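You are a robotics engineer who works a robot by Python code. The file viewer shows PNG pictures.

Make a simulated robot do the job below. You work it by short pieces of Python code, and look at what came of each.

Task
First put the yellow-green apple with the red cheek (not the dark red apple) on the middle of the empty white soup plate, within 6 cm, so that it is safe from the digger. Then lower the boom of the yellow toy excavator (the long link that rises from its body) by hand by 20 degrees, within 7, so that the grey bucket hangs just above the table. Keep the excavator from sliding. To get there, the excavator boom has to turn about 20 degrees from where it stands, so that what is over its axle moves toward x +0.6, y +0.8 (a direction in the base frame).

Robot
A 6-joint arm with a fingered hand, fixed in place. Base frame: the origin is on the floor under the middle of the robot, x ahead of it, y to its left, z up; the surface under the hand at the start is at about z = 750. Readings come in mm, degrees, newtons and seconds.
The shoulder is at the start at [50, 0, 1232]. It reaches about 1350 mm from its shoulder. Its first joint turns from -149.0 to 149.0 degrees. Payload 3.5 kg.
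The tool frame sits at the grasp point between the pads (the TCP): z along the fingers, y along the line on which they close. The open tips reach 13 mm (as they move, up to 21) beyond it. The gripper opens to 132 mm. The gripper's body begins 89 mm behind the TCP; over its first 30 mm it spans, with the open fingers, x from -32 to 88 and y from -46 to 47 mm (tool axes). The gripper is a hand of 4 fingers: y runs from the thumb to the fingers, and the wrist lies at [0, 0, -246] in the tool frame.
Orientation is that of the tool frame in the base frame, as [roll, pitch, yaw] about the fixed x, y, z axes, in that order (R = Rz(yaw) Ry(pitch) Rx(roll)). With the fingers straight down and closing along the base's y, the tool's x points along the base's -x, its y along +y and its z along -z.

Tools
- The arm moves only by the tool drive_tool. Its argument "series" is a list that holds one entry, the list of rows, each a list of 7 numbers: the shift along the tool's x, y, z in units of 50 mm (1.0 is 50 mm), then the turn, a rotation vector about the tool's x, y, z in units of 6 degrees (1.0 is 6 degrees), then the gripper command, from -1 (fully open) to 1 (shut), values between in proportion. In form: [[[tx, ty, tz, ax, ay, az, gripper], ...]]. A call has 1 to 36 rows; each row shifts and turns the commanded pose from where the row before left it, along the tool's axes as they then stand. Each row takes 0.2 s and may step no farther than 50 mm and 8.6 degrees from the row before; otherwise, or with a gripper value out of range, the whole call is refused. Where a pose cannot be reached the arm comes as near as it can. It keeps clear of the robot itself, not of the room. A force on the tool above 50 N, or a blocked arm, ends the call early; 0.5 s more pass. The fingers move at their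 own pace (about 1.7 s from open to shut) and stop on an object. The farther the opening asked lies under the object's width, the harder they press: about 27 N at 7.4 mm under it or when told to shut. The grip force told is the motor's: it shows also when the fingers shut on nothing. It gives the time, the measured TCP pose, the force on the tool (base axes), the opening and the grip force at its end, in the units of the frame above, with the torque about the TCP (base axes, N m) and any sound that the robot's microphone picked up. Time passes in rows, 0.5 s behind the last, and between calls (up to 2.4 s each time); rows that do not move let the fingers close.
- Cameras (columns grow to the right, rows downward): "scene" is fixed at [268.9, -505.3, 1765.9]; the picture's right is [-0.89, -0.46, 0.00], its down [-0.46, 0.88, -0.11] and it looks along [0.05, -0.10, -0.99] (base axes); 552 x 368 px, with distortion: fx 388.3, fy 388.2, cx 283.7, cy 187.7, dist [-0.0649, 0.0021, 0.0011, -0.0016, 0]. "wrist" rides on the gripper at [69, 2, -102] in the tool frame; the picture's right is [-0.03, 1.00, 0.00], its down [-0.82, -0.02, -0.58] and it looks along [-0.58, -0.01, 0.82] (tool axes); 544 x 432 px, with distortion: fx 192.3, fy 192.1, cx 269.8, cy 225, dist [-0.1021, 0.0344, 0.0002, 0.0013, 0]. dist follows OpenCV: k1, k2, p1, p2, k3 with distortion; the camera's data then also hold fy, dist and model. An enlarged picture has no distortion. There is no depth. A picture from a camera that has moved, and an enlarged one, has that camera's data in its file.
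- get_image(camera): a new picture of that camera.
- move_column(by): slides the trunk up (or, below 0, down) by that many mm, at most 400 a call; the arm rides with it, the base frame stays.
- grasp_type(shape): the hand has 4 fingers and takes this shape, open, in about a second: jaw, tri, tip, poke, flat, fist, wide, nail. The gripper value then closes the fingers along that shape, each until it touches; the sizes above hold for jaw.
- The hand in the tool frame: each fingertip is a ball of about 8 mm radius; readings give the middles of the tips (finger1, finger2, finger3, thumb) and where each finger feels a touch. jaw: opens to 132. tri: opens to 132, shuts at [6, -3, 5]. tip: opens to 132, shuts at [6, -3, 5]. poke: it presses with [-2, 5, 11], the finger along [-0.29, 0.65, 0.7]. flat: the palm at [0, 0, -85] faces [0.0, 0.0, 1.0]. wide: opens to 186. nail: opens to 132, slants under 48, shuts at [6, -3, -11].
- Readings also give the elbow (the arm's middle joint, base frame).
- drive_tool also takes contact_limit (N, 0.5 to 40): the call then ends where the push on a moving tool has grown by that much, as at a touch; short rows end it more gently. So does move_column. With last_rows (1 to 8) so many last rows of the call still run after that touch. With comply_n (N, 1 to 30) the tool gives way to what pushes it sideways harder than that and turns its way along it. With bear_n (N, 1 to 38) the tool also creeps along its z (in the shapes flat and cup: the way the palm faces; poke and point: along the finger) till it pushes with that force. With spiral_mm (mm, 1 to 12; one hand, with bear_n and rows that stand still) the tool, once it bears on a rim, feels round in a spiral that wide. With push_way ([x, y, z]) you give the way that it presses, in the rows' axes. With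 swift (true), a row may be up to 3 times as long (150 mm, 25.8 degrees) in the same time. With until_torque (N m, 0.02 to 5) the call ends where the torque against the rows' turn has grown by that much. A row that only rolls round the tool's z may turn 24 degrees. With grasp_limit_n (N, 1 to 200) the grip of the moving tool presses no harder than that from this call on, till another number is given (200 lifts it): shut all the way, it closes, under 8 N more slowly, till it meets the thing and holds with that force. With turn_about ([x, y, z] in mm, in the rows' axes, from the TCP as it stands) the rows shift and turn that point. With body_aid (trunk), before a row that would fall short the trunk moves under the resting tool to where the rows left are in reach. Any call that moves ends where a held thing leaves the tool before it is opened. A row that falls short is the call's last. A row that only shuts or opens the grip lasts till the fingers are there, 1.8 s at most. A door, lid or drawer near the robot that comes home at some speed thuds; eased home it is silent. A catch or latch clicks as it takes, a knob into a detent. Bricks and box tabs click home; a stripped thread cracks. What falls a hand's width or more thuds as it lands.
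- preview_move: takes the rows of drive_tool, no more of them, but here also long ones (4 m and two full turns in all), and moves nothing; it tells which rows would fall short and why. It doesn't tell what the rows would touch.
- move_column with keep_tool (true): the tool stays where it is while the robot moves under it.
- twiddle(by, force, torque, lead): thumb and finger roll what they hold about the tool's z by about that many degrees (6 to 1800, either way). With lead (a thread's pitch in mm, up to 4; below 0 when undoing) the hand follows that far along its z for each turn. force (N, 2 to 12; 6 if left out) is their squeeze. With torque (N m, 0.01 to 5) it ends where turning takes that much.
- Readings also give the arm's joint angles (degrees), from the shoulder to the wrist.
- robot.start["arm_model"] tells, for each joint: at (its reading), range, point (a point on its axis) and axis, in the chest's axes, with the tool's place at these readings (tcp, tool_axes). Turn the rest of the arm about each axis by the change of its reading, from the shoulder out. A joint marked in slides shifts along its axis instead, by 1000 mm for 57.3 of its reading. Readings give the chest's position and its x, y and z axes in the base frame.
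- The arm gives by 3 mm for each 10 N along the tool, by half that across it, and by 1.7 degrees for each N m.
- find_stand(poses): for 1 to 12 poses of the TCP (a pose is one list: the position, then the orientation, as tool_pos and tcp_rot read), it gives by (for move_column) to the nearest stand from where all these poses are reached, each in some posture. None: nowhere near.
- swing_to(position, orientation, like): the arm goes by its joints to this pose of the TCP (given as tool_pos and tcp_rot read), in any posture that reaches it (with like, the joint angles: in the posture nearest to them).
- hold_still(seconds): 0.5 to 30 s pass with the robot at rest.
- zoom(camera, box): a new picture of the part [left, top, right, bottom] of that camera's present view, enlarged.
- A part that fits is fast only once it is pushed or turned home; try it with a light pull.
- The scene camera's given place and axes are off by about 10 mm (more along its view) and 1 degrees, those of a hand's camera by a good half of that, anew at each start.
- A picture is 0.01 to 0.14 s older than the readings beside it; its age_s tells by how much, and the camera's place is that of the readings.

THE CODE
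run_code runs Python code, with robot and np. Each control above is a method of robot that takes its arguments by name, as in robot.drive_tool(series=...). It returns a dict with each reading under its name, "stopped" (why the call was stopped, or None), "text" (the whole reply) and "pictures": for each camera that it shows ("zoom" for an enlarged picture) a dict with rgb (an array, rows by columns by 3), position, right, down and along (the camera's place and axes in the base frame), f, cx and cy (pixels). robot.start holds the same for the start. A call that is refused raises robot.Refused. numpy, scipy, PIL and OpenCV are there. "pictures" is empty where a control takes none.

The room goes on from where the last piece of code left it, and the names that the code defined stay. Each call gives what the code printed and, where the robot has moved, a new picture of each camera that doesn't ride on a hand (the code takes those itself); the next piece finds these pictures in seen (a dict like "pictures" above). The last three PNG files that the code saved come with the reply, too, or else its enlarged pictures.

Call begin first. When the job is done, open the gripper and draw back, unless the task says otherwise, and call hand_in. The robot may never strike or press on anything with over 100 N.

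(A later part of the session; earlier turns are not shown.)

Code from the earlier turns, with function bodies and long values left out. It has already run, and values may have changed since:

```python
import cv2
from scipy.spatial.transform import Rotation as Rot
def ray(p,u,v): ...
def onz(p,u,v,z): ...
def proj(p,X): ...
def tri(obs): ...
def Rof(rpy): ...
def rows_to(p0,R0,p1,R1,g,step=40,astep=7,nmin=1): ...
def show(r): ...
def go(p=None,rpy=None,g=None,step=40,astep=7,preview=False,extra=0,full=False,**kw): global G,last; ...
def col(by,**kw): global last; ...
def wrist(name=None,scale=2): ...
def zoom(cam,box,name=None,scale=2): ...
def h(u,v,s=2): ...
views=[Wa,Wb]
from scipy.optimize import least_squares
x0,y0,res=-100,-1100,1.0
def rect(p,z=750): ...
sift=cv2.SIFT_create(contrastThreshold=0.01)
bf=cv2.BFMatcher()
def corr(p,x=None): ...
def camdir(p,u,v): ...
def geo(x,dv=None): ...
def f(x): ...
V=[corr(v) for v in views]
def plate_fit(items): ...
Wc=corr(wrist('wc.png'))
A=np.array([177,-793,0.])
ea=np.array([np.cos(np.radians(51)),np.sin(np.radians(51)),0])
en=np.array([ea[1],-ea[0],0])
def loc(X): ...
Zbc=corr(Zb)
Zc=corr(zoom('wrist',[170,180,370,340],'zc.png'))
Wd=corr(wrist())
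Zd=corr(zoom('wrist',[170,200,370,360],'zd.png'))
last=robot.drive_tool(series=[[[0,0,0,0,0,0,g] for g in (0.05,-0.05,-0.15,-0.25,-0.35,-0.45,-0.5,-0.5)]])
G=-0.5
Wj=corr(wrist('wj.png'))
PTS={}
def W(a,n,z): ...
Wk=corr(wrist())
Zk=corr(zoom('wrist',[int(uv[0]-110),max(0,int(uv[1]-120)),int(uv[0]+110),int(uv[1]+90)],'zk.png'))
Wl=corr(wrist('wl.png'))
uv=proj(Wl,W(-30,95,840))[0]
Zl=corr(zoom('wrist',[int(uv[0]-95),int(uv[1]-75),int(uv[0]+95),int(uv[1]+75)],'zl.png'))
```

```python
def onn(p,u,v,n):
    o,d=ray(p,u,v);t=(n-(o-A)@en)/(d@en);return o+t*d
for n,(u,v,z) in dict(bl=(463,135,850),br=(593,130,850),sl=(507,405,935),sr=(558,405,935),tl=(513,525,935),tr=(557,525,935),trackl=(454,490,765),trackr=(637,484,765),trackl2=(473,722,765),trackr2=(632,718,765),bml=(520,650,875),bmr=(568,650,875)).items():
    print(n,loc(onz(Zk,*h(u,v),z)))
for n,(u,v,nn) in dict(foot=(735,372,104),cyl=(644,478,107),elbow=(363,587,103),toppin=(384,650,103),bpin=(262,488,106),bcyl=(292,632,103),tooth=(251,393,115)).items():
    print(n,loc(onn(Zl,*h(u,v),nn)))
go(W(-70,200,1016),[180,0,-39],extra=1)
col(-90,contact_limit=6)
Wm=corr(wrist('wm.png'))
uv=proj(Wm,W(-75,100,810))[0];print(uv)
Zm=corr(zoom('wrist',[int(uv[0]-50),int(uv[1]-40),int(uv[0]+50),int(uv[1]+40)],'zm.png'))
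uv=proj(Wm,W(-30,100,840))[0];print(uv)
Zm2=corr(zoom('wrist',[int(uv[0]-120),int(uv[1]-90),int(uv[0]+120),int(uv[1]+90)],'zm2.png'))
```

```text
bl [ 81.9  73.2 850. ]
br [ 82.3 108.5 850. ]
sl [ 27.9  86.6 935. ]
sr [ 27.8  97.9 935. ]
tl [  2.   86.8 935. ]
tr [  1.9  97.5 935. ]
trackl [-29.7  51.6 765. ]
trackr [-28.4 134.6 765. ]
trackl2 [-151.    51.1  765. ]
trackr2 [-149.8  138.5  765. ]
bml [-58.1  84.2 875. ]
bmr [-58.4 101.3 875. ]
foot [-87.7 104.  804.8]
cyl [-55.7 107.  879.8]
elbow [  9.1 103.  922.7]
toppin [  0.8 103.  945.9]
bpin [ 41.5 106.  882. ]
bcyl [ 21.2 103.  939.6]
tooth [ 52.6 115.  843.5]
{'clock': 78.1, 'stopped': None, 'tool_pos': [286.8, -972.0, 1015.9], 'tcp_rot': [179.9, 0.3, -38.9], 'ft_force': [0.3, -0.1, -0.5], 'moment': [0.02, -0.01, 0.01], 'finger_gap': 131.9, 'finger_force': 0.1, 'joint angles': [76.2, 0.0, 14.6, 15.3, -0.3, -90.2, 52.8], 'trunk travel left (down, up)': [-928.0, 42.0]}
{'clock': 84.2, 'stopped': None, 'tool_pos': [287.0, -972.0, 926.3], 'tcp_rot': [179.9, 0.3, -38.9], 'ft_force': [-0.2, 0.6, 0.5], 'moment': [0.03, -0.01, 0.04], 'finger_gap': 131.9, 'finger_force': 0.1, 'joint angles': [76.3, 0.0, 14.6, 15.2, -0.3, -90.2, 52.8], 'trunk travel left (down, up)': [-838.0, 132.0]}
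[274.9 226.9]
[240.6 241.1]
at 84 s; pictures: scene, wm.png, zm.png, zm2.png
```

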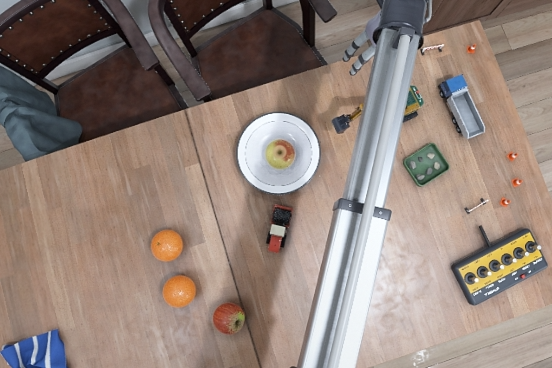

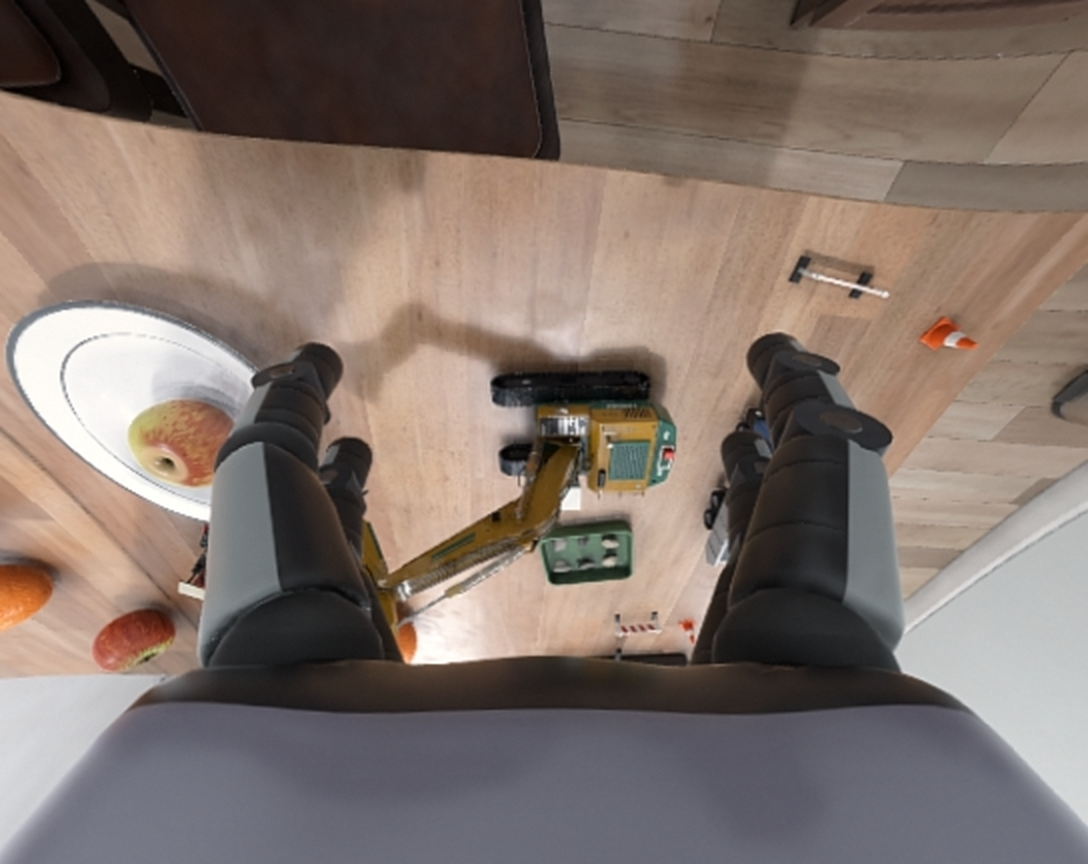

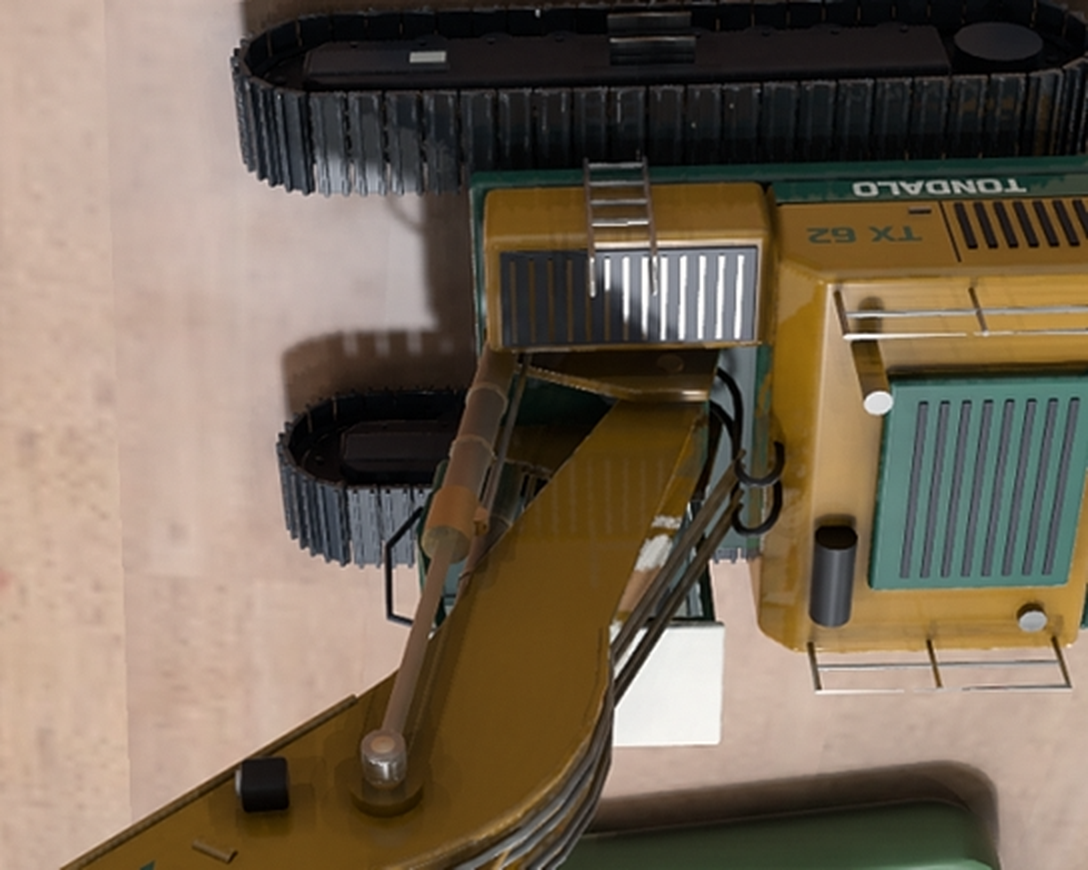

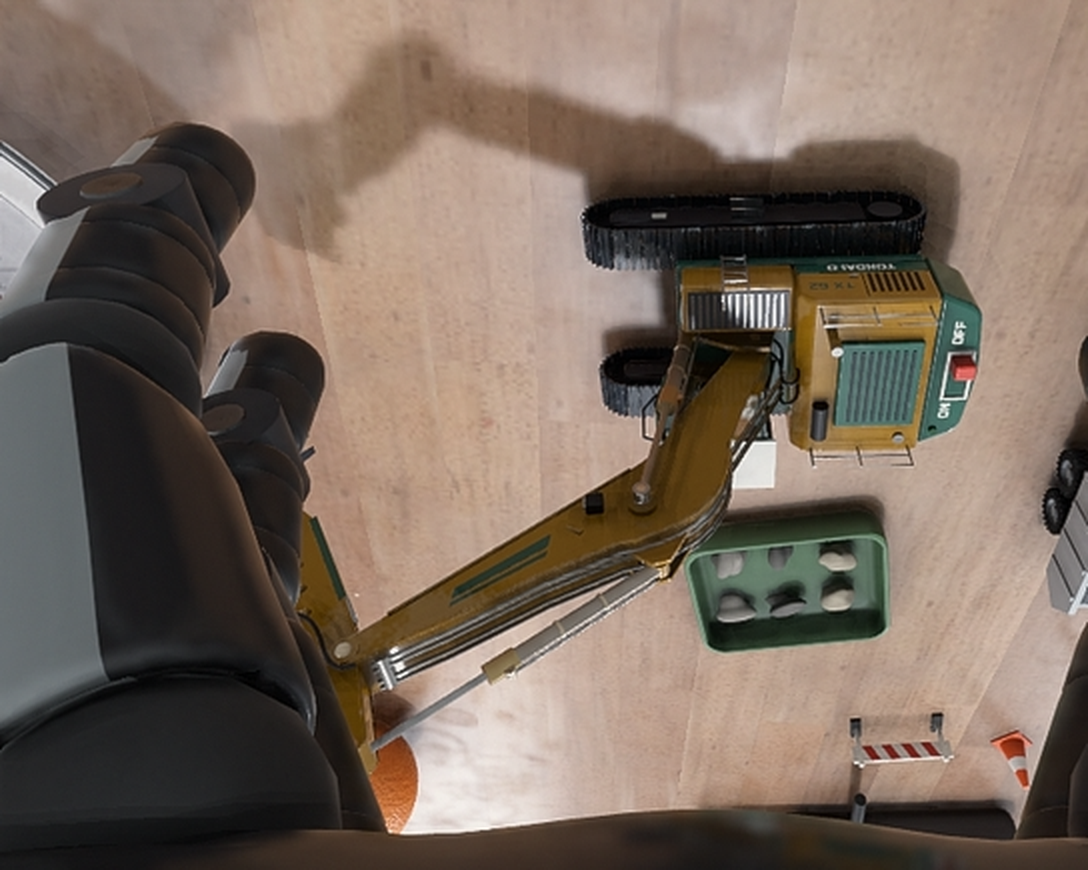

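```python
near=dict(cyl=[(Zbc,*h(448,627)),(Zc,*h(290,452)),(Zd,*h(204,638))],elbow=[(Zbc,*h(699,731)),(Zc,*h(657,673))],bpin=[(Zbc,*h(807,627)),(Zc,*h(816,441)),(Zd,*h(901,617))],tooth=[(Zbc,*h(830,532)),(Zc,*h(835,269)),(Zd,*h(909,344))],bcyl=[(Zbc,*h(760,772)),(Zc,*h(755,774))],top=[(Zbc,*h(672,792))])
far=dict(cyl=[(Zl,*h(644,478)),(Zm,*h(382,752)),(Zm2,*h(641,492))],elbow=[(Zl,*h(363,587)),(Zm2,*h(343,650))],bpin=[(Zl,*h(262,488))],tooth=[(Zl,*h(251,393))],bcyl=[(Zl,*h(292,632))],top=[(Zl,*h(384,650))])
names=list(near)
def f(x):
    r=[]
    for i,k in enumerate(names):
        a,z,w=x[2+3*i:5+3*i];n=x[0]+x[1]*a/100
        for sgn,o in ((-1,near[k]),(1,far[k])):
            X=W(a,n+sgn*w,z)
            for p,u,v in o:
                o_,d=ray(p,u,v);r+=list(np.cross(X-o_,d))
    return r
s=least_squares(f,[92,0]+[0,880,8]*len(names));print(s.x[:2],np.abs(s.fun).max())
P0={k:s.x[2+3*i:5+3*i] for i,k in enumerate(names)};print(P0)
for nn in (99,101,103,105):print(nn,loc(onn(Zm,*h(670,363),nn)))
piv=np.array([-82.,790.])
def rot2(p,deg):
    t=np.radians(deg);d=np.array(p[:2])-piv
    return piv+np.array([d[0]*np.cos(t)+d[1]*np.sin(t),-d[0]*np.sin(t)+d[1]*np.cos(t)])
for k in P0: print(k,rot2(P0[k],20),rot2(P0[k],25))
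print('plate',loc(np.array([401,-676.5,783])))
# outline of bucket and stick
for n,(u,v) in dict(b1=(868,287),b2=(910,315),b3=(960,335),b4=(985,365),b5=(990,395),b6=(975,420)).items():
    L=loc(onn(Zc,*h(u,v),75));print(n,L,rot2(L[[0,2]],20))
for n,(u,v) in dict(t1=(660,790),t2=(668,805),t3=(690,815),t4=(725,815),t5=(748,795),t6=(768,782)).items():
    L=loc(onn(Zbc,*h(u,v),87));print(n,L,rot2(L[[0,2]],20))
```

```text
[91.5 -2.2] 2.2847794884221884
{'cyl': array([-54.7, 864.6,   6. ]), 'elbow': array([ 15. , 910.5,   2.5]), 'bpin': array([ 51.2, 862.7,   5. ]), 'tooth': array([ 65.3, 814.6,  11.8]), 'bcyl': array([ 28.9, 926.1,   1.6]), 'top': array([ 11.5, 904.6, -21.3])}
99 [-91.6  99.  789.7]
101 [-91.4 101.  792.6]
103 [-91.1 103.  795.5]
105 [-90.9 105.  798.4]
cyl [-30.8 850.8] [-25.7 846.1]
elbow [ 50.4 870.1] [ 56.9 858.2]
bpin [ 68.  812.7] [ 69.4 799.6]
tooth [ 64.8 762.7] [ 61.8 750. ]
bcyl [ 68.8 879.9] [ 76.1 866.5]
top [ 45.1 865.7] [ 51.2 854.3]
plate [231.5 100.8 783. ]
b1 [ 70.7  75.  825.8] [ 73.8 771.4]
b2 [ 77.3  75.  835.8] [ 83.3 778.5]
b3 [ 85.8  75.  842.5] [ 93.7 782. ]
b4 [ 87.8  75.  851.9] [ 98.7 790.1]
b5 [ 85.6  75.  860.6] [ 99.7 799. ]
b6 [ 80.3  75.  867.3] [ 97.  807.1]
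t1 [  5.2  87.  936.5] [ 50.  897.8]
t2 [  6.8  87.  942. ] [ 53.4 902.4]
t3 [ 11.7  87.  945.4] [ 59.2 904. ]
t4 [ 19.9  87.  945.2] [ 66.8 900.9]
t5 [ 26.2  87.  937.7] [ 70.2 891.8]
t6 [ 31.6  87.  932.6] [ 73.5 885.2]
at 84 s; pictures: none, as the robot has not moved
```

```python
col(110)
go(W(-40,120,1036),[180,0,10],extra=1)
piv=np.array([-90.,791.])
YAW=50.0
eA=np.array([np.cos(np.radians(YAW)),np.sin(np.radians(YAW)),0]);eN=np.array([eA[1],-eA[0],0])
def Rt(tilt):  # wrist leans back (toward -eA) by tilt
    return Rot.from_rotvec(eN*np.radians(tilt))*Rof([180,0,YAW])
print(Rt(30).as_matrix().round(2).tolist(),Rt(30).as_euler('xyz',degrees=True))
go(W(-60,92,1036),[180,0,YAW],extra=1)
R0=Rof(last['tcp_rot']);wr=np.array(last['tool_pos'])-246*R0.apply([0,0,1])
print(wr)
for dz in (-2,-5,-10):
    go(np.array(last['tool_pos'])+[0,0,dz],None,preview=True)
# tilt about the wrist
rows=[[0,0,0,0,5/6,0,-1]]*6
print((R0*Rot.from_rotvec([0,np.radians(30),0])).apply([0,0,1]))
print(robot.find_stand(poses=[list(W(-17,92,893))+list(Rt(30).as_euler('xyz',degrees=True))])['text'])
print(robot.find_stand(poses=[list(W(13,92,862))+list(Rt(10).as_euler('xyz',degrees=True))])['text'])
```

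```text
{'clock': 85.8, 'stopped': None, 'tool_pos': [286.5, -971.4, 1037.2], 'tcp_rot': [179.9, 0.3, -38.9], 'ft_force': [0.2, -0.4, 0.7], 'moment': [-0.01, 0.01, 0.03], 'finger_gap': 131.9, 'finger_force': 0.1, 'joint angles': [76.2, 0.0, 14.6, 15.2, -0.3, -90.2, 52.8], 'trunk travel left (down, up)': [-948.0, 22.0]}
{'clock': 88.0, 'stopped': None, 'tool_pos': [246.7, -899.8, 1037.3], 'tcp_rot': [-179.8, 0.1, 9.9], 'ft_force': [0.6, 0.1, 0.1], 'moment': [0.0, 0.02, 0.0], 'finger_gap': 131.9, 'finger_force': 0.0, 'joint angles': [77.7, 0.0, 12.4, 12.9, 0.0, -90.2, 2.4], 'trunk travel left (down, up)': [-948.0, 22.0]}
[[0.56, 0.77, 0.32], [0.66, -0.64, 0.38], [0.5, 0.0, -0.87]] [180. -30.  50.]
{'clock': 89.1, 'stopped': None, 'tool_pos': [224.6, -899.2, 1036.6], 'tcp_rot': [179.7, -0.1, 33.4], 'ft_force': [0.4, -0.7, 0.5], 'moment': [0.01, -0.04, 0.02], 'finger_gap': 131.9, 'finger_force': 0.2, 'joint angles': [79.1, 0.0, 12.2, 12.7, 0.2, -89.8, -22.5], 'trunk travel left (down, up)': [-948.0, 22.0]}
[ 223.5 -898.4 1282.6]
every row is in reach
fingertips at the last pose, as now bent (base frame): [[281.0, -951.0, 1029.0], [250.0, -971.0, 1029.0], [169.0, -847.0, 1030.0], [199.0, -827.0, 1030.0]]
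would fall short: row 1 (row 1: the arm can't take that pose from this posture; short by 5.0 mm and 0.0 degrees; no clear posture reaches the last pose from here; with body_aid the robot looks for a place from which the rows are in reach)
fingertips at the last pose, as now bent (base frame): [[281.0, -951.0, 1026.0], [250.0, -971.0, 1026.0], [169.0, -847.0, 1027.0], [199.0, -827.0, 1027.0]]
would fall short: row 1 (row 1: the arm can't take that pose from this posture; short by 10.0 mm and 0.0 degrees; no clear posture reaches the last pose from here; with body_aid the robot looks for a place from which the rows are in reach)
fingertips at the last pose, as now bent (base frame): [[280.0, -951.0, 1021.0], [250.0, -971.0, 1021.0], [169.0, -847.0, 1022.0], [199.0, -827.0, 1022.0]]
[ 0.4  0.3 -0.9]
by: None
by: None
at 89 s; pictures: scene
```

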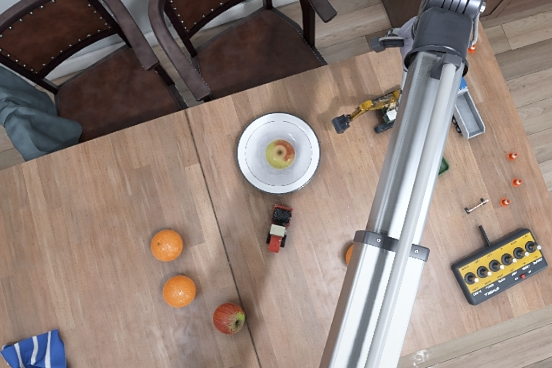

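```python
print(last['text'])
def wristpt(p,R): return np.array(p)-246*R.apply([0,0,1])
def rows_w(wxy,R1,g,step=30,astep=5,nmin=1):
    # move wrist point horizontally to wxy while turning to R1; wrist height kept
    p0=np.array(last['tool_pos'],float);R0=Rof(last['tcp_rot']);w0=wristpt(p0,R0)
    w1=np.array([wxy[0],wxy[1],w0[2]]);rv=(R0.inv()*R1).as_rotvec()
    n=max(nmin,int(np.ceil((np.linalg.norm(w1-w0)+246*np.linalg.norm(rv[:2]))/step)),int(np.ceil(np.degrees(np.linalg.norm(rv))/astep)))
    rows=[];R=R0;p=p0
    for i in range(1,n+1):
        Rn=R0*Rot.from_rotvec(rv*i/n);pn=w0+(w1-w0)*i/n+246*Rn.apply([0,0,1])
        rows.append([*map(float,R.inv().apply(pn-p)/50),*map(float,np.degrees(rv/n)/6),float(g)]);R=Rn;p=pn
    return rows
def gow(p,R1,g=None,preview=False,extra=1,step=30,astep=5,nmin=1,**kw):
    # TCP to p[:2] in xy, orientation R1
    global last,G
    if g is None:g=G
    rows=rows_w(wristpt(p,R1),R1,g,step,astep,nmin)+[[0,0,0,0,0,0,float(g)]]*extra
    if preview: print(robot.preview_move(series=[rows])['text']);return
    G=g;last=robot.drive_tool(series=[rows],**kw);show(last)
    for l in last['text'].split('\n'):
        if l.split(':')[0] not in ('clock','tool_pos','tcp_rot','ft_force','moment','finger_gap','finger_force','shape','fingertips','joint angles','elbow','chest position','chest axes','trunk travel left (down, up)','mean force') and not l.startswith('joints allow'): print('  >>',l)
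    return last
for t in (0,10,20,25,30):
    print(t);gow(W(-17,92,0),Rt(t),preview=True)
```

```text
clock: 89.1
tool_pos: [224.6, -899.2, 1036.6]
tcp_rot: [179.7, -0.1, 33.4]
ft_force: [0.4, -0.7, 0.5]
moment: [0.01, -0.04, 0.02]
finger_gap: 131.9
finger_force: 0.2
shape: jaw
fingertips: [[17.0, 74.3, 5.8], [-18.3, 73.1, 6.2], [-17.8, -74.0, 5.0], [18.0, -74.9, 5.2]]
joint angles: [79.1, 0.0, 12.2, 12.7, 0.2, -89.8, -22.5]
elbow: [206.8, -799.3, 1284.2]
out of reach, approached as far as the arm can: row 4 (row 4: the arm can't take that pose from this posture; short by 4.0 mm and 3.0 degrees)
joints allow a turn about the tool's z of: [190.0, -150.0]
trunk travel left (down, up): [-948.0, 22.0]
chest position: [1.2, -0.1, 1282.6]
chest axes: [[1.0, 0.0, 0.0001], [0.0, 1.0, 0.0], [-0.0001, 0.0, 1.0]]
0
every row is in reach
fingertips at the last pose, as now bent (base frame): [[306.0, -898.0, 1031.0], [283.0, -925.0, 1031.0], [170.0, -830.0, 1032.0], [193.0, -803.0, 1032.0]]
10
every row is in reach
fingertips at the last pose, as now bent (base frame): [[307.0, -897.0, 1038.0], [284.0, -924.0, 1031.0], [171.0, -829.0, 1033.0], [193.0, -802.0, 1039.0]]
20
every row is in reach
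fingertips at the last pose, as now bent (base frame): [[307.0, -897.0, 1052.0], [285.0, -923.0, 1040.0], [172.0, -828.0, 1041.0], [193.0, -802.0, 1053.0]]
25
every row is in reach
fingertips at the last pose, as now bent (base frame): [[307.0, -897.0, 1062.0], [286.0, -922.0, 1047.0], [172.0, -827.0, 1048.0], [194.0, -802.0, 1063.0]]
30
every row is in reach
fingertips at the last pose, as now bent (base frame): [[307.0, -897.0, 1073.0], [286.0, -921.0, 1055.0], [173.0, -826.0, 1057.0], [193.0, -802.0, 1075.0]]
at 89 s; pictures: scene
```

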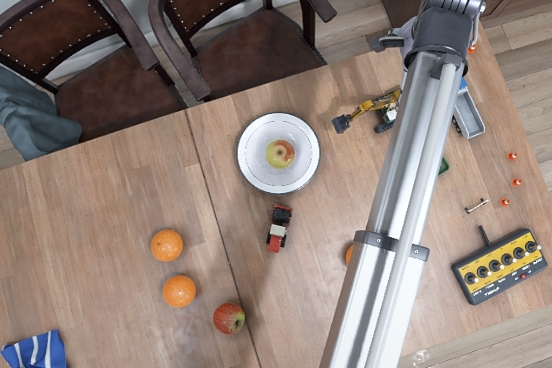

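```python
gow(W(-17,92,0),Rt(28),g=-0.2,step=25,astep=4)
col(985-last['tool_pos'][2],contact_limit=6)
Wn=corr(wrist('wn.png'))
print(loc(np.array(last['tool_pos'])))
uv=proj(Wn,W(-40,92,870))[0];print(uv)
Zn=corr(zoom('wrist',[int(uv[0]-110),int(uv[1]-100),int(uv[0]+110),int(uv[1]+75)],'zn.png'))
```

```text
{'clock': 91.4, 'stopped': None, 'tool_pos': [238.5, -864.2, 1065.3], 'tcp_rot': [-179.7, -27.8, 49.8], 'ft_force': [-0.2, 0.3, -0.3], 'moment': [0.0, 0.03, 0.01], 'finger_gap': 78.2, 'finger_force': 0.0, 'joint angles': [83.1, 0.0, 13.5, 14.0, 20.9, -108.7, -39.5], 'trunk travel left (down, up)': [-948.0, 22.0]}
{'clock': 96.9, 'stopped': None, 'tool_pos': [237.8, -864.4, 984.5], 'tcp_rot': [-179.5, -27.7, 49.8], 'ft_force': [-0.3, -0.2, -0.1], 'moment': [0.02, 0.03, 0.0], 'finger_gap': 78.2, 'finger_force': 0.2, 'joint angles': [83.1, 0.0, 13.5, 14.0, 20.9, -108.8, -39.5], 'trunk travel left (down, up)': [-867.0, 103.0]}
[-17.2  92.2 984.5]
[272.  224.9]
at 97 s; pictures: scene, wn.png, zn.png
```

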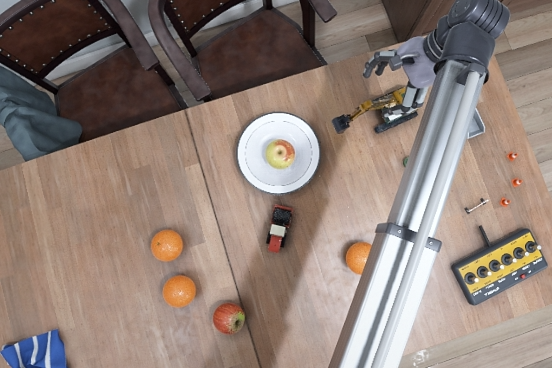

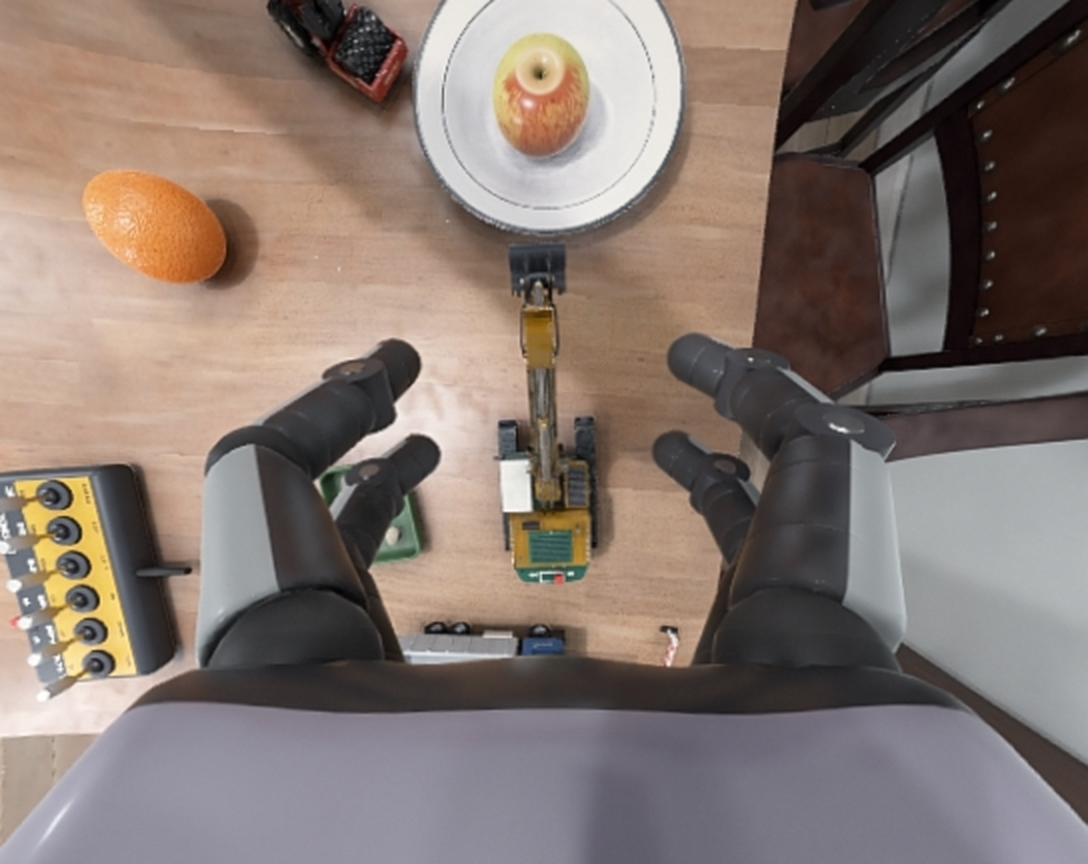

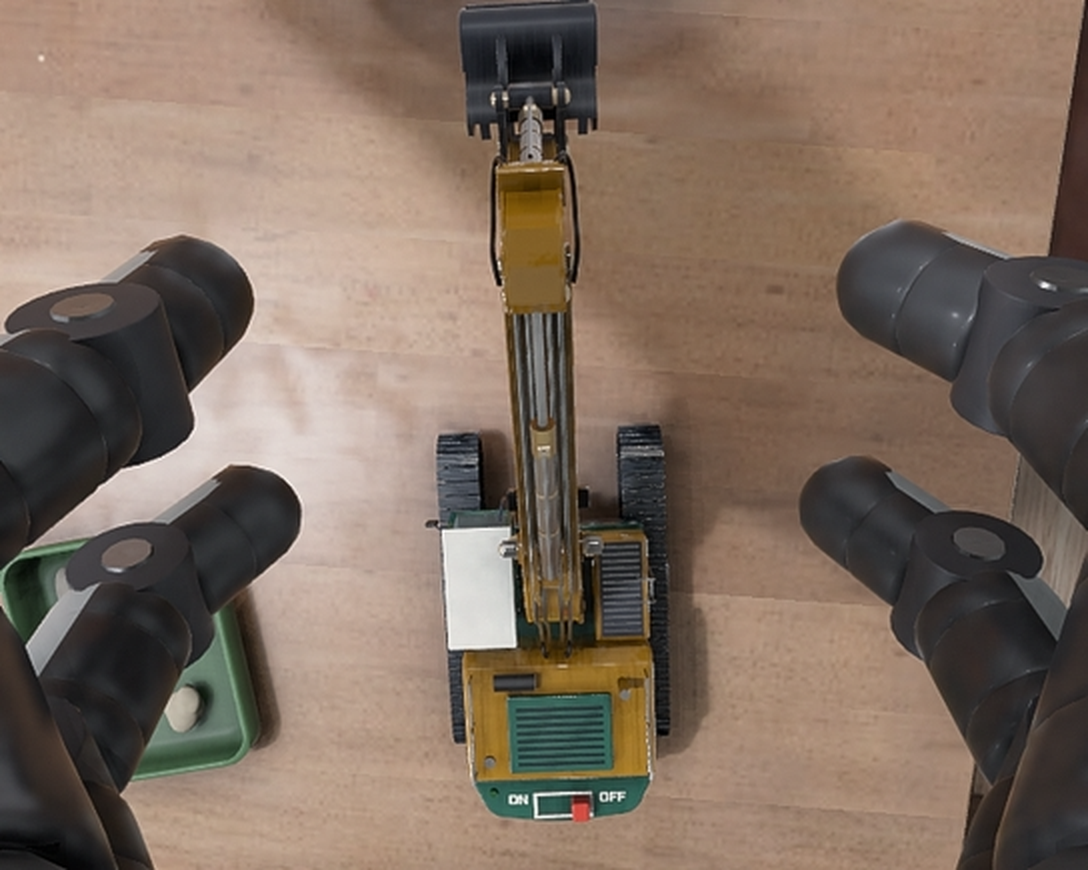

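```python
for n,(u,v,z) in dict(tl=(506,311,938),tr=(567,311,938),ml=(513,420,898),mr=(575,420,898),cl=(508,548,865),cr=(594,547,865),bl=(460,30,850),br=(597,25,850),tkl=(437,436,765),tkr=(662,427,765),tkl2=(452,742,765),tkr2=(669,733,765)).items():
    print(n,loc(onz(Zn,*h(u,v),z)))
for n,(u,v) in dict(lo1=(330,412),lo2=(470,515),lo3=(610,620),up1=(290,528),up2=(450,610),up3=(600,686),s1=(410,530),s2=(523,595),light=(358,464)).items():
    print(n,loc(onn(Zc,*h(u,v),87)))
R=Rof(last['tcp_rot']);tips=[np.array(last['tool_pos'])+R.apply(t) for t in last['fingertips']]
print([loc(t) for t in tips]);print(proj(Zn,tips)*2+.5)
col(935-last['tool_pos'][2],contact_limit=4)
Wo=corr(wrist())
uv=proj(Wo,W(-30,92,880))[0];print(uv)
Zo=corr(zoom('wrist',[int(uv[0]-110),int(uv[1]-100),int(uv[0]+110),int(uv[1]+75)],'zo.png'))
```

```text
tl [  5.   86.6 938. ]
tr [  4.7  97.7 938. ]
ml [-16.5  85.5 898. ]
mr [-16.9  99.7 898. ]
cl [-52.6  81.6 865. ]
cr [-52.9 104.8 865. ]
bl [ 85.1  72.6 850. ]
br [ 85. 109. 850.]
tkl [-27.9  50.7 765. ]
tkr [-26.8 135.5 765. ]
tkl2 [-149.2   51.3  765. ]
tkr2 [-147.3  137.1  765. ]
lo1 [-48.2  87.  852. ]
lo2 [-16.5  87.  879.5]
lo3 [  8.9  87.  902. ]
up1 [-50.2  87.  882.3]
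up2 [-18.6  87.  899.9]
up3 [  6.7  87.  914. ]
s1 [-27.6  87.  882.9]
s2 [ -6.1  87.  897. ]
light [-39.9  87.  866.6]
[array([ -0.1, 140.3, 988.2]), array([-32.4, 139.5, 971.4]), array([-29.3,  44.2, 971.3]), array([  1.6,  45.3, 989.1])]
[[913.3 310.4]
 [856.8 539.8]
 [222.1 535.1]
 [161.5 319.8]]
{'clock': 100.5, 'stopped': None, 'tool_pos': [238.4, -863.7, 934.6], 'tcp_rot': [-179.5, -27.7, 49.8], 'ft_force': [0.2, 0.0, -0.4], 'moment': [-0.01, 0.0, -0.02], 'finger_gap': 78.2, 'finger_force': 0.1, 'joint angles': [83.1, 0.0, 13.5, 14.0, 20.9, -108.8, -39.5], 'trunk travel left (down, up)': [-818.0, 152.0]}
[271.5 223. ]
at 101 s; pictures: scene, zo.png
```

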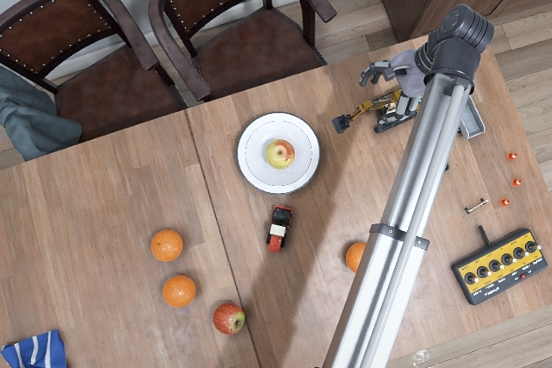

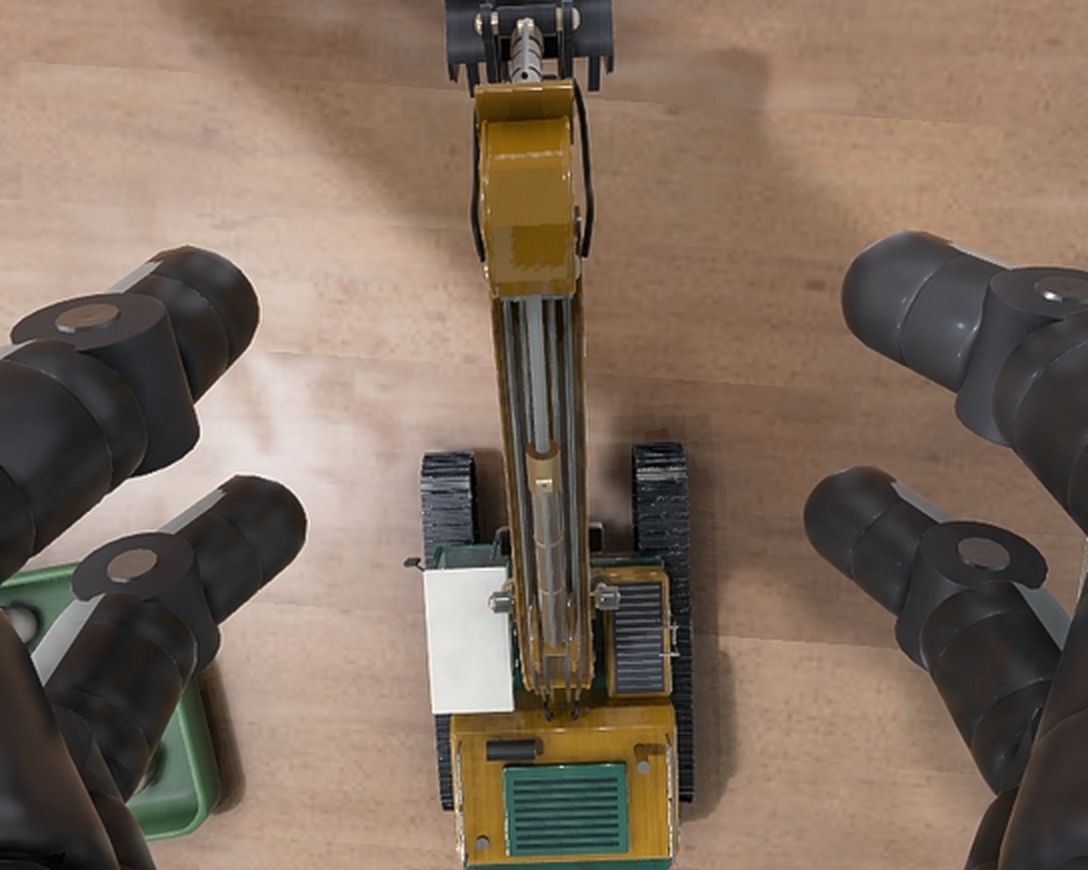

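```python
views2=V+[Wc,Wd,Wj,Wk,Wl,Wm,Wn,Wo]
def match_all(vs,z=750):
    RC=[rect(v,z) for v in vs];F=[]
    for im,m in RC:
        m2=cv2.erode(m.astype(np.uint8),np.ones((15,15)))
        F.append(sift.detectAndCompute(cv2.cvtColor(im,cv2.COLOR_RGB2GRAY),m2))
    pairs=[]
    for i in range(len(vs)):
      for j in range(i+1,len(vs)):
        if np.linalg.norm(vs[i]['position']-vs[j]['position'])<50: continue
        for a,b in bf.knnMatch(F[i][1],F[j][1],k=2):
            if a.distance<0.75*b.distance:
                pa=np.array(F[i][0][a.queryIdx].pt);pb=np.array(F[j][0][a.trainIdx].pt)
                if np.linalg.norm(pa-pb)<20:
                    pairs.append((i,j,proj(vs[i],[pa[0]*res+x0,pa[1]*res+y0,z])[0],proj(vs[j],[pb[0]*res+x0,pb[1]*res+y0,z])[0]))
    return pairs
views_old=views;views=views2
pairs=match_all(views2);print(len(pairs))
I=np.array([a[0] for a in pairs]);J=np.array([a[1] for a in pairs])
DA=np.array([camdir(views[a[0]],*a[2]) for a in pairs]);DB=np.array([camdir(views[a[1]],*a[3]) for a in pairs])
def f(x):
    e,X=geo(x[:6],x[6:].reshape(-1,6))
    return np.r_[e,x[:3]/8,x[3:6]/0.8,(x[6:].reshape(-1,6)/np.array([.3,.3,.3,.03,.03,.03])).ravel()]
s=least_squares(f,np.zeros(6+6*len(views)),loss='soft_l1',f_scale=0.7,max_nfev=25)
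CAL2=s.x[:6];print(np.round(CAL2,2).tolist());print(np.round(s.x[6:].reshape(-1,6),2).tolist())
e2,X2=geo(CAL2,s.x[6:].reshape(-1,6));ok=abs(e2)<1
print(np.median(abs(e2)),np.histogram(X2[ok,2],bins=np.arange(738,770,2)))
# fingertip tangents in Zo
R=Rof(last['tcp_rot']);tips=[np.array(last['tool_pos'])+R.apply(t) for t in last['fingertips']]
print(last['fingertips'])
for x in (np.zeros(6),CAL2):
  Z=corr(Zo,x)
  for t,pp in zip(tips,([(841,285),(905,230)],[(804,505),(858,466)],[(306,518),(255,475)],[(259,308),(195,246)])):
    print([round(float(np.linalg.norm(np.cross(t-ray(Z,*h(*p))[0],ray(Z,*h(*p))[1]))),1) for p in pp],proj(Z,t)[0]*2+.5,8*Z['f']*2/((t-Z['position'])@Z['along']))
```

```text
4541
[0.12, 3.37, -6.68, -0.01, -0.19, 0.43]
[[0.08, -0.33, 0.08, 0.01, 0.0, 0.02], [-0.21, -0.64, -0.05, 0.03, -0.0, 0.01], [0.27, 0.08, 0.31, 0.01, 0.02, -0.0], [0.14, 0.58, 0.38, -0.02, 0.05, -0.01], [0.52, -0.02, -0.22, 0.05, 0.02, -0.01], [0.24, -0.06, -0.19, 0.01, 0.0, -0.0], [-0.66, -0.02, 0.55, -0.05, 0.01, -0.03], [-0.23, -1.21, 0.18, 0.01, -0.01, 0.11], [0.29, -1.01, -0.54, -0.01, 0.02, -0.06], [0.07, 0.76, 0.15, -0.1, -0.01, -0.01], [-0.24, 0.11, -0.34, -0.01, -0.01, 0.02], [0.29, 0.3, -0.14, -0.0, -0.01, 0.03], [-0.54, -0.12, -0.39, 0.08, -0.09, -0.0], [-0.23, 0.05, 0.3, -0.01, -0.06, 0.01], [-1.08, 0.06, -0.99, -0.06, 0.04, -0.02], [-0.15, 0.17, 0.41, 0.01, -0.02, -0.05], [0.05, -0.02, 0.14, -0.0, 0.01, 0.01], [0.33, 0.04, -0.22, 0.0, -0.01, 0.07]]
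0.33459422972142305 (array([  14,   24,   31,   88,  157,  630, 1029,  347,  159,   77,   83,
        106,  127,   83,   62]), array([738, 740, 742, 744, 746, 748, 750, 752, 754, 756, 758, 760, 762,
       764, 766, 768]))
[[17.8, 47.8, 4.7], [-18.7, 47.7, 4.6], [-17.7, -47.7, 6.0], [17.9, -47.2, 4.6]]
[10.4, 10.3] [921.2 312.3] 63.54918315011238
[10.3, 11.5] [863.8 542.9] 53.51789222582374
[11.6, 10.2] [229.3 537.6] 52.88628853756303
[11.1, 9.9] [169.6 320.7] 63.04306585316946
[7.8, 8.3] [900.8 295.1] 60.08900718611397
[7.3, 8.1] [851.  517.5] 51.041081733917515
[9.2, 6.9] [246.3 517.3] 50.35714056149641
[8.8, 8.2] [191. 309.] 59.484469695404165
at 101 s; pictures: none, as the robot has not moved
```

```python
def c2(p): return corr(p,CAL2)
def wr2(name=None): return c2(corr(wrist(name)))
def zm2(box,name=None): return c2(corr(zoom('wrist',[int(b) for b in box],name)))
near2={k:[(c2(p),u,v) for p,u,v in o] for k,o in near.items() if k!='top'};far2={k:[(c2(p),u,v) for p,u,v in o] for k,o in far.items() if k!='top'}
names=list(near2)
def f(x):
    r=[]
    for i,k in enumerate(names):
        a,z,w=x[2+3*i:5+3*i];n=x[0]+x[1]*a/100
        for sgn,o in ((-1,near2[k]),(1,far2[k])):
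            X=W(a,n+sgn*w,z)
            for p,u,v in o:
                o_,d=ray(p,u,v);r+=list(np.cross(X-o_,d))
    return r
s=least_squares(f,[92,0]+[0,880,8]*len(names));print(s.x[:2],np.abs(s.fun).max())
P0={k:s.x[2+3*i:5+3*i] for i,k in enumerate(names)};print(P0)
for nn in (99,101,103,105):print(nn,loc(onn(c2(Zm),*h(670,363),nn)))
for n,(u,v) in dict(lo1=(330,412),lo2=(470,515),lo3=(610,620),up1=(290,528),up2=(450,610),up3=(600,686),s1=(410,530),s2=(523,595),light=(358,464)).items():
    print(n,loc(onn(c2(Zc),*h(u,v),85.3)))
print('top-view triangulation')
for n,o in dict(tl=[(Zn,506,311),(Zo,487,294),(Zk,513,525)],tr=[(Zn,567,311),(Zo,575,292),(Zk,557,525)],cl=[(Zn,508,548),(Zo,500,601),(Zk,514,636)],cr=[(Zn,594,547),(Zo,608,598),(Zk,576,635)]).items():
    X,e=tri([(c2(p),*h(u,v)) for p,u,v in o]);print(n,loc(X),e)
for n,(u,v,z) in dict(m0l=(493,310,912),m0r=(583,310,912),ml=(503,450,898),mr=(587,450,898),m2l=(513,560,885),m2r=(590,560,885),tkl=(421,456,768),tkr=(686,446,768),tkl2=(441,807,768),tkr2=(692,800,768)).items():
    print(n,loc(onz(c2(Zo),*h(u,v),z)))
print(loc(np.array(last['tool_pos'])))
```

```text
[91.6 -1.1] 1.6743660507178078
{'cyl': array([-54.5, 873. ,   8.4]), 'elbow': array([ 14.7, 918.9,   4.8]), 'bpin': array([ 50.7, 870.2,   6.3]), 'tooth': array([ 64.9, 821.9,  13. ]), 'bcyl': array([ 28.4, 934. ,   3.3])}
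99 [-91.   99.  795.7]
101 [-90.8 101.  798.6]
103 [-90.6 103.  801.5]
105 [-90.3 105.  804.4]
lo1 [-48.9  85.3 859.6]
lo2 [-17.3  85.3 887.3]
lo3 [  8.   85.3 909.9]
up1 [-51.   85.3 889.8]
up2 [-19.5  85.3 907.6]
up3 [  5.8  85.3 921.8]
s1 [-28.3  85.3 890.6]
s2 [ -6.9  85.3 904.8]
light [-40.6  85.3 874.2]
top-view triangulation
tl [  2.9  86.2 941.2] [0.2, 0.8, 0.7]
tr [  2.6  97.4 940.8] [0.3, 0.5, 0.2]
cl [-53.9  81.2 877.2] [0.1, 0.5, 0.6]
cr [-54.5 103.8 875.8] [0.3, 0.5, 0.2]
m0l [  3.2  84.1 912. ]
m0r [  2.6  98.8 912. ]
ml [-20.7  84.  898. ]
mr [-21.2  99.3 898. ]
m2l [-43.6  84.2 885. ]
m2r [-44.1  99.6 885. ]
tkl [-30.4  48.8 768. ]
tkr [-30.1 135.4 768. ]
tkl2 [-152.3   49.2  768. ]
tkr2 [-152.   135.9  768. ]
[-16.3  92.2 934.6]
at 101 s; pictures: none, as the robot has not moved
```

```python
piv=np.array([-90.5,800.]);YAW=51.0-0.0
YAW=51.3
eA=np.array([np.cos(np.radians(YAW)),np.sin(np.radians(YAW)),0]);eN=np.array([eA[1],-eA[0],0])
gow(W(-18.8,91.8,0),Rt(29),g=0.4,nmin=3,extra=3)
col(903.8-last['tool_pos'][2],contact_limit=4)
print(loc(np.array(last['tool_pos'])))
R=Rof(last['tcp_rot']);tips=[np.array(last['tool_pos'])+R.apply(t) for t in last['fingertips']];print([loc(t) for t in tips])
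Wp=wr2('wp.png')
Zp=zm2([200,130,345,290],'zp.png')
```

```text
{'clock': 102.2, 'stopped': None, 'tool_pos': [237.6, -864.9, 938.8], 'tcp_rot': [179.7, -29.1, 51.4], 'ft_force': [0.0, -0.2, -0.1], 'moment': [-0.02, 0.01, 0.02], 'finger_gap': 37.9, 'finger_force': 0.1, 'joint angles': [83.4, 0.0, 13.6, 14.2, 21.7, -109.7, -40.8], 'trunk travel left (down, up)': [-818.0, 152.0]}
{'clock': 105.0, 'stopped': None, 'tool_pos': [237.2, -865.2, 902.9], 'tcp_rot': [179.7, -29.1, 51.4], 'ft_force': [0.5, 0.6, 0.5], 'moment': [0.02, -0.01, 0.02], 'finger_gap': 38.6, 'finger_force': 0.0, 'joint angles': [83.4, 0.0, 13.6, 14.1, 21.7, -109.7, -40.8], 'trunk travel left (down, up)': [-783.0, 187.0]}
[-18.2  92.2 902.9]
[array([ -0.1, 119.6, 908. ]), array([-32.3, 118.5, 890.1]), array([-32. ,  64.8, 889.5]), array([  0.1,  65.2, 907. ])]
at 105 s; pictures: scene, wp.png, zp.png
```

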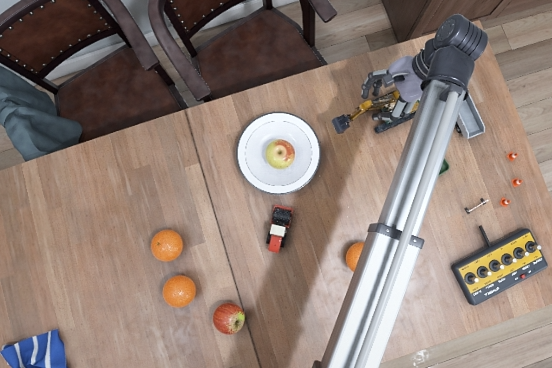

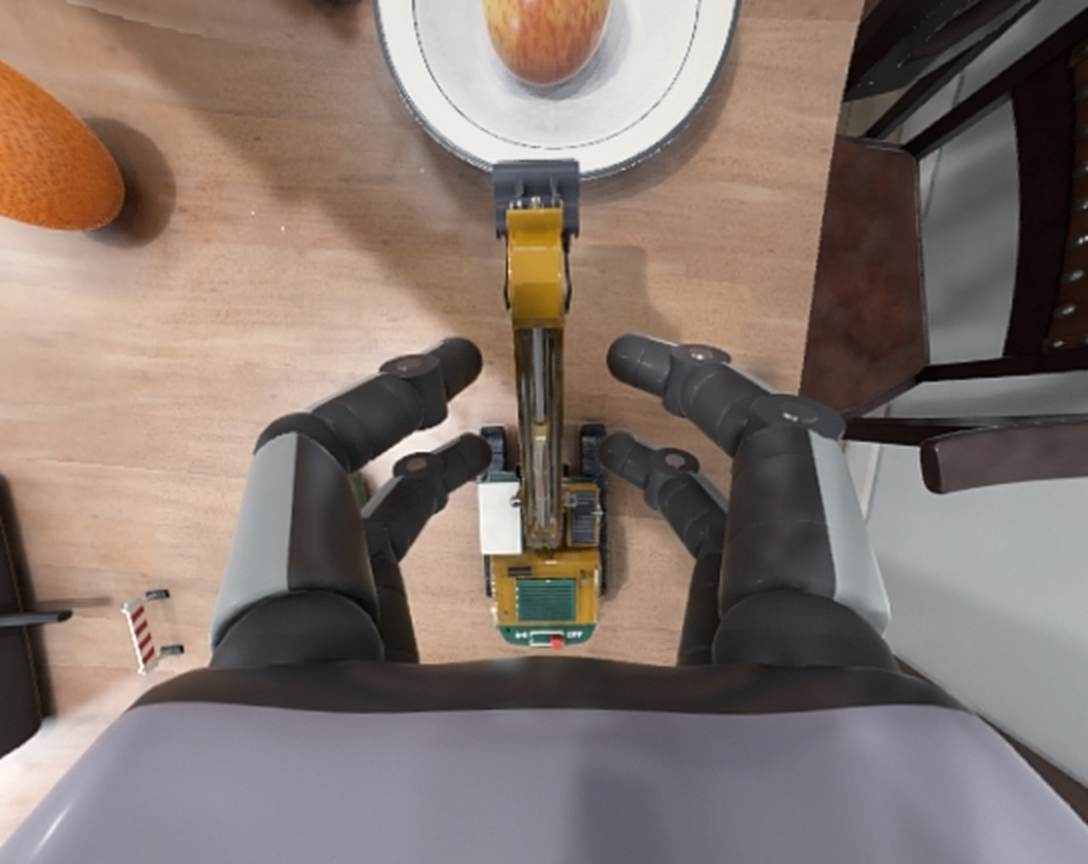

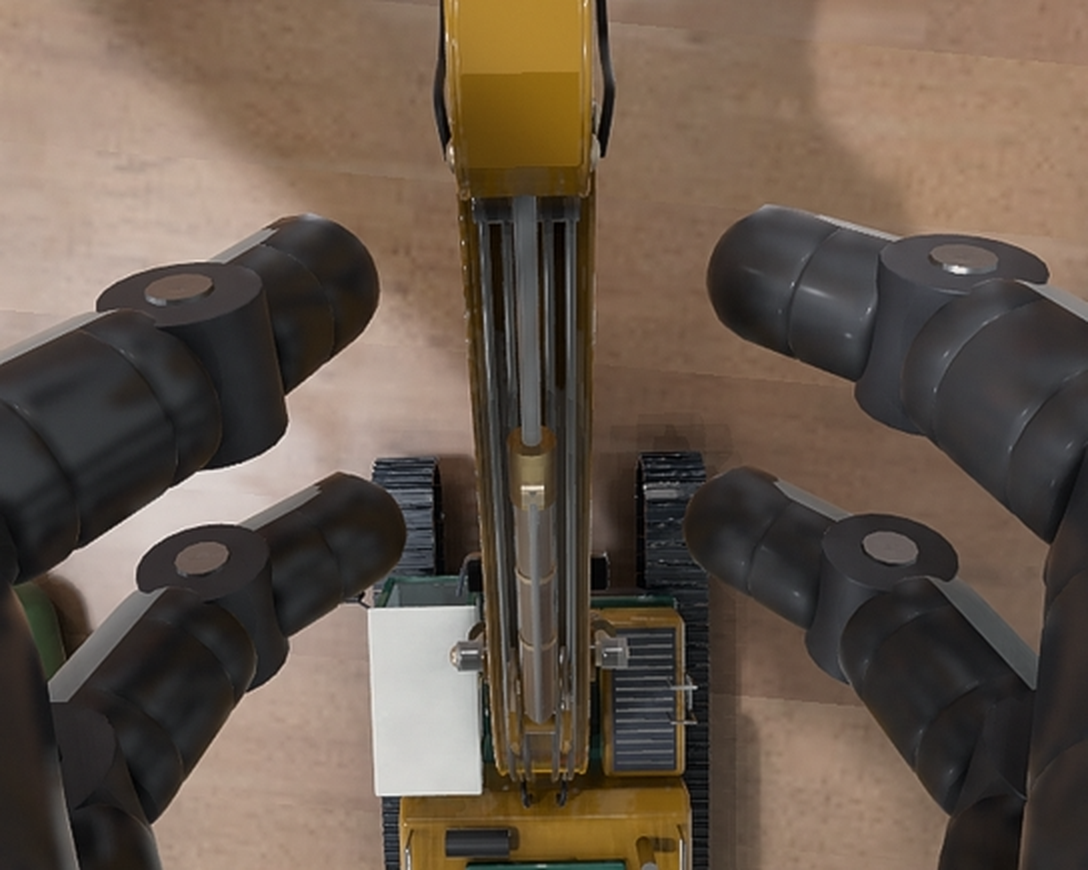

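```python
last=robot.drive_tool(series=[[[0,-1.4/50,0,0,0,0,0.4],[0,0,0,0,0,0,0.55],[0,0,0,0,0,0,0.6],[0,0,0,0,0,0,0.6]]]);G=0.6;show(last);print(loc(np.array(last['tool_pos'])))
Zq=zm2([200,130,345,290],'zq.png')
Wq=wr2()
```

```text
{'clock': 106.4, 'stopped': None, 'tool_pos': [234.9, -866.3, 902.9], 'tcp_rot': [179.7, -29.1, 51.4], 'ft_force': [0.1, 0.1, 0.5], 'moment': [0.04, 0.03, 0.0], 'finger_gap': 24.4, 'finger_force': 0.1, 'joint angles': [83.5, 0.0, 13.6, 14.1, 21.7, -109.7, -40.9], 'trunk travel left (down, up)': [-783.0, 187.0]}
[-20.5  91.1 902.9]
at 106 s; pictures: scene, zq.png
```

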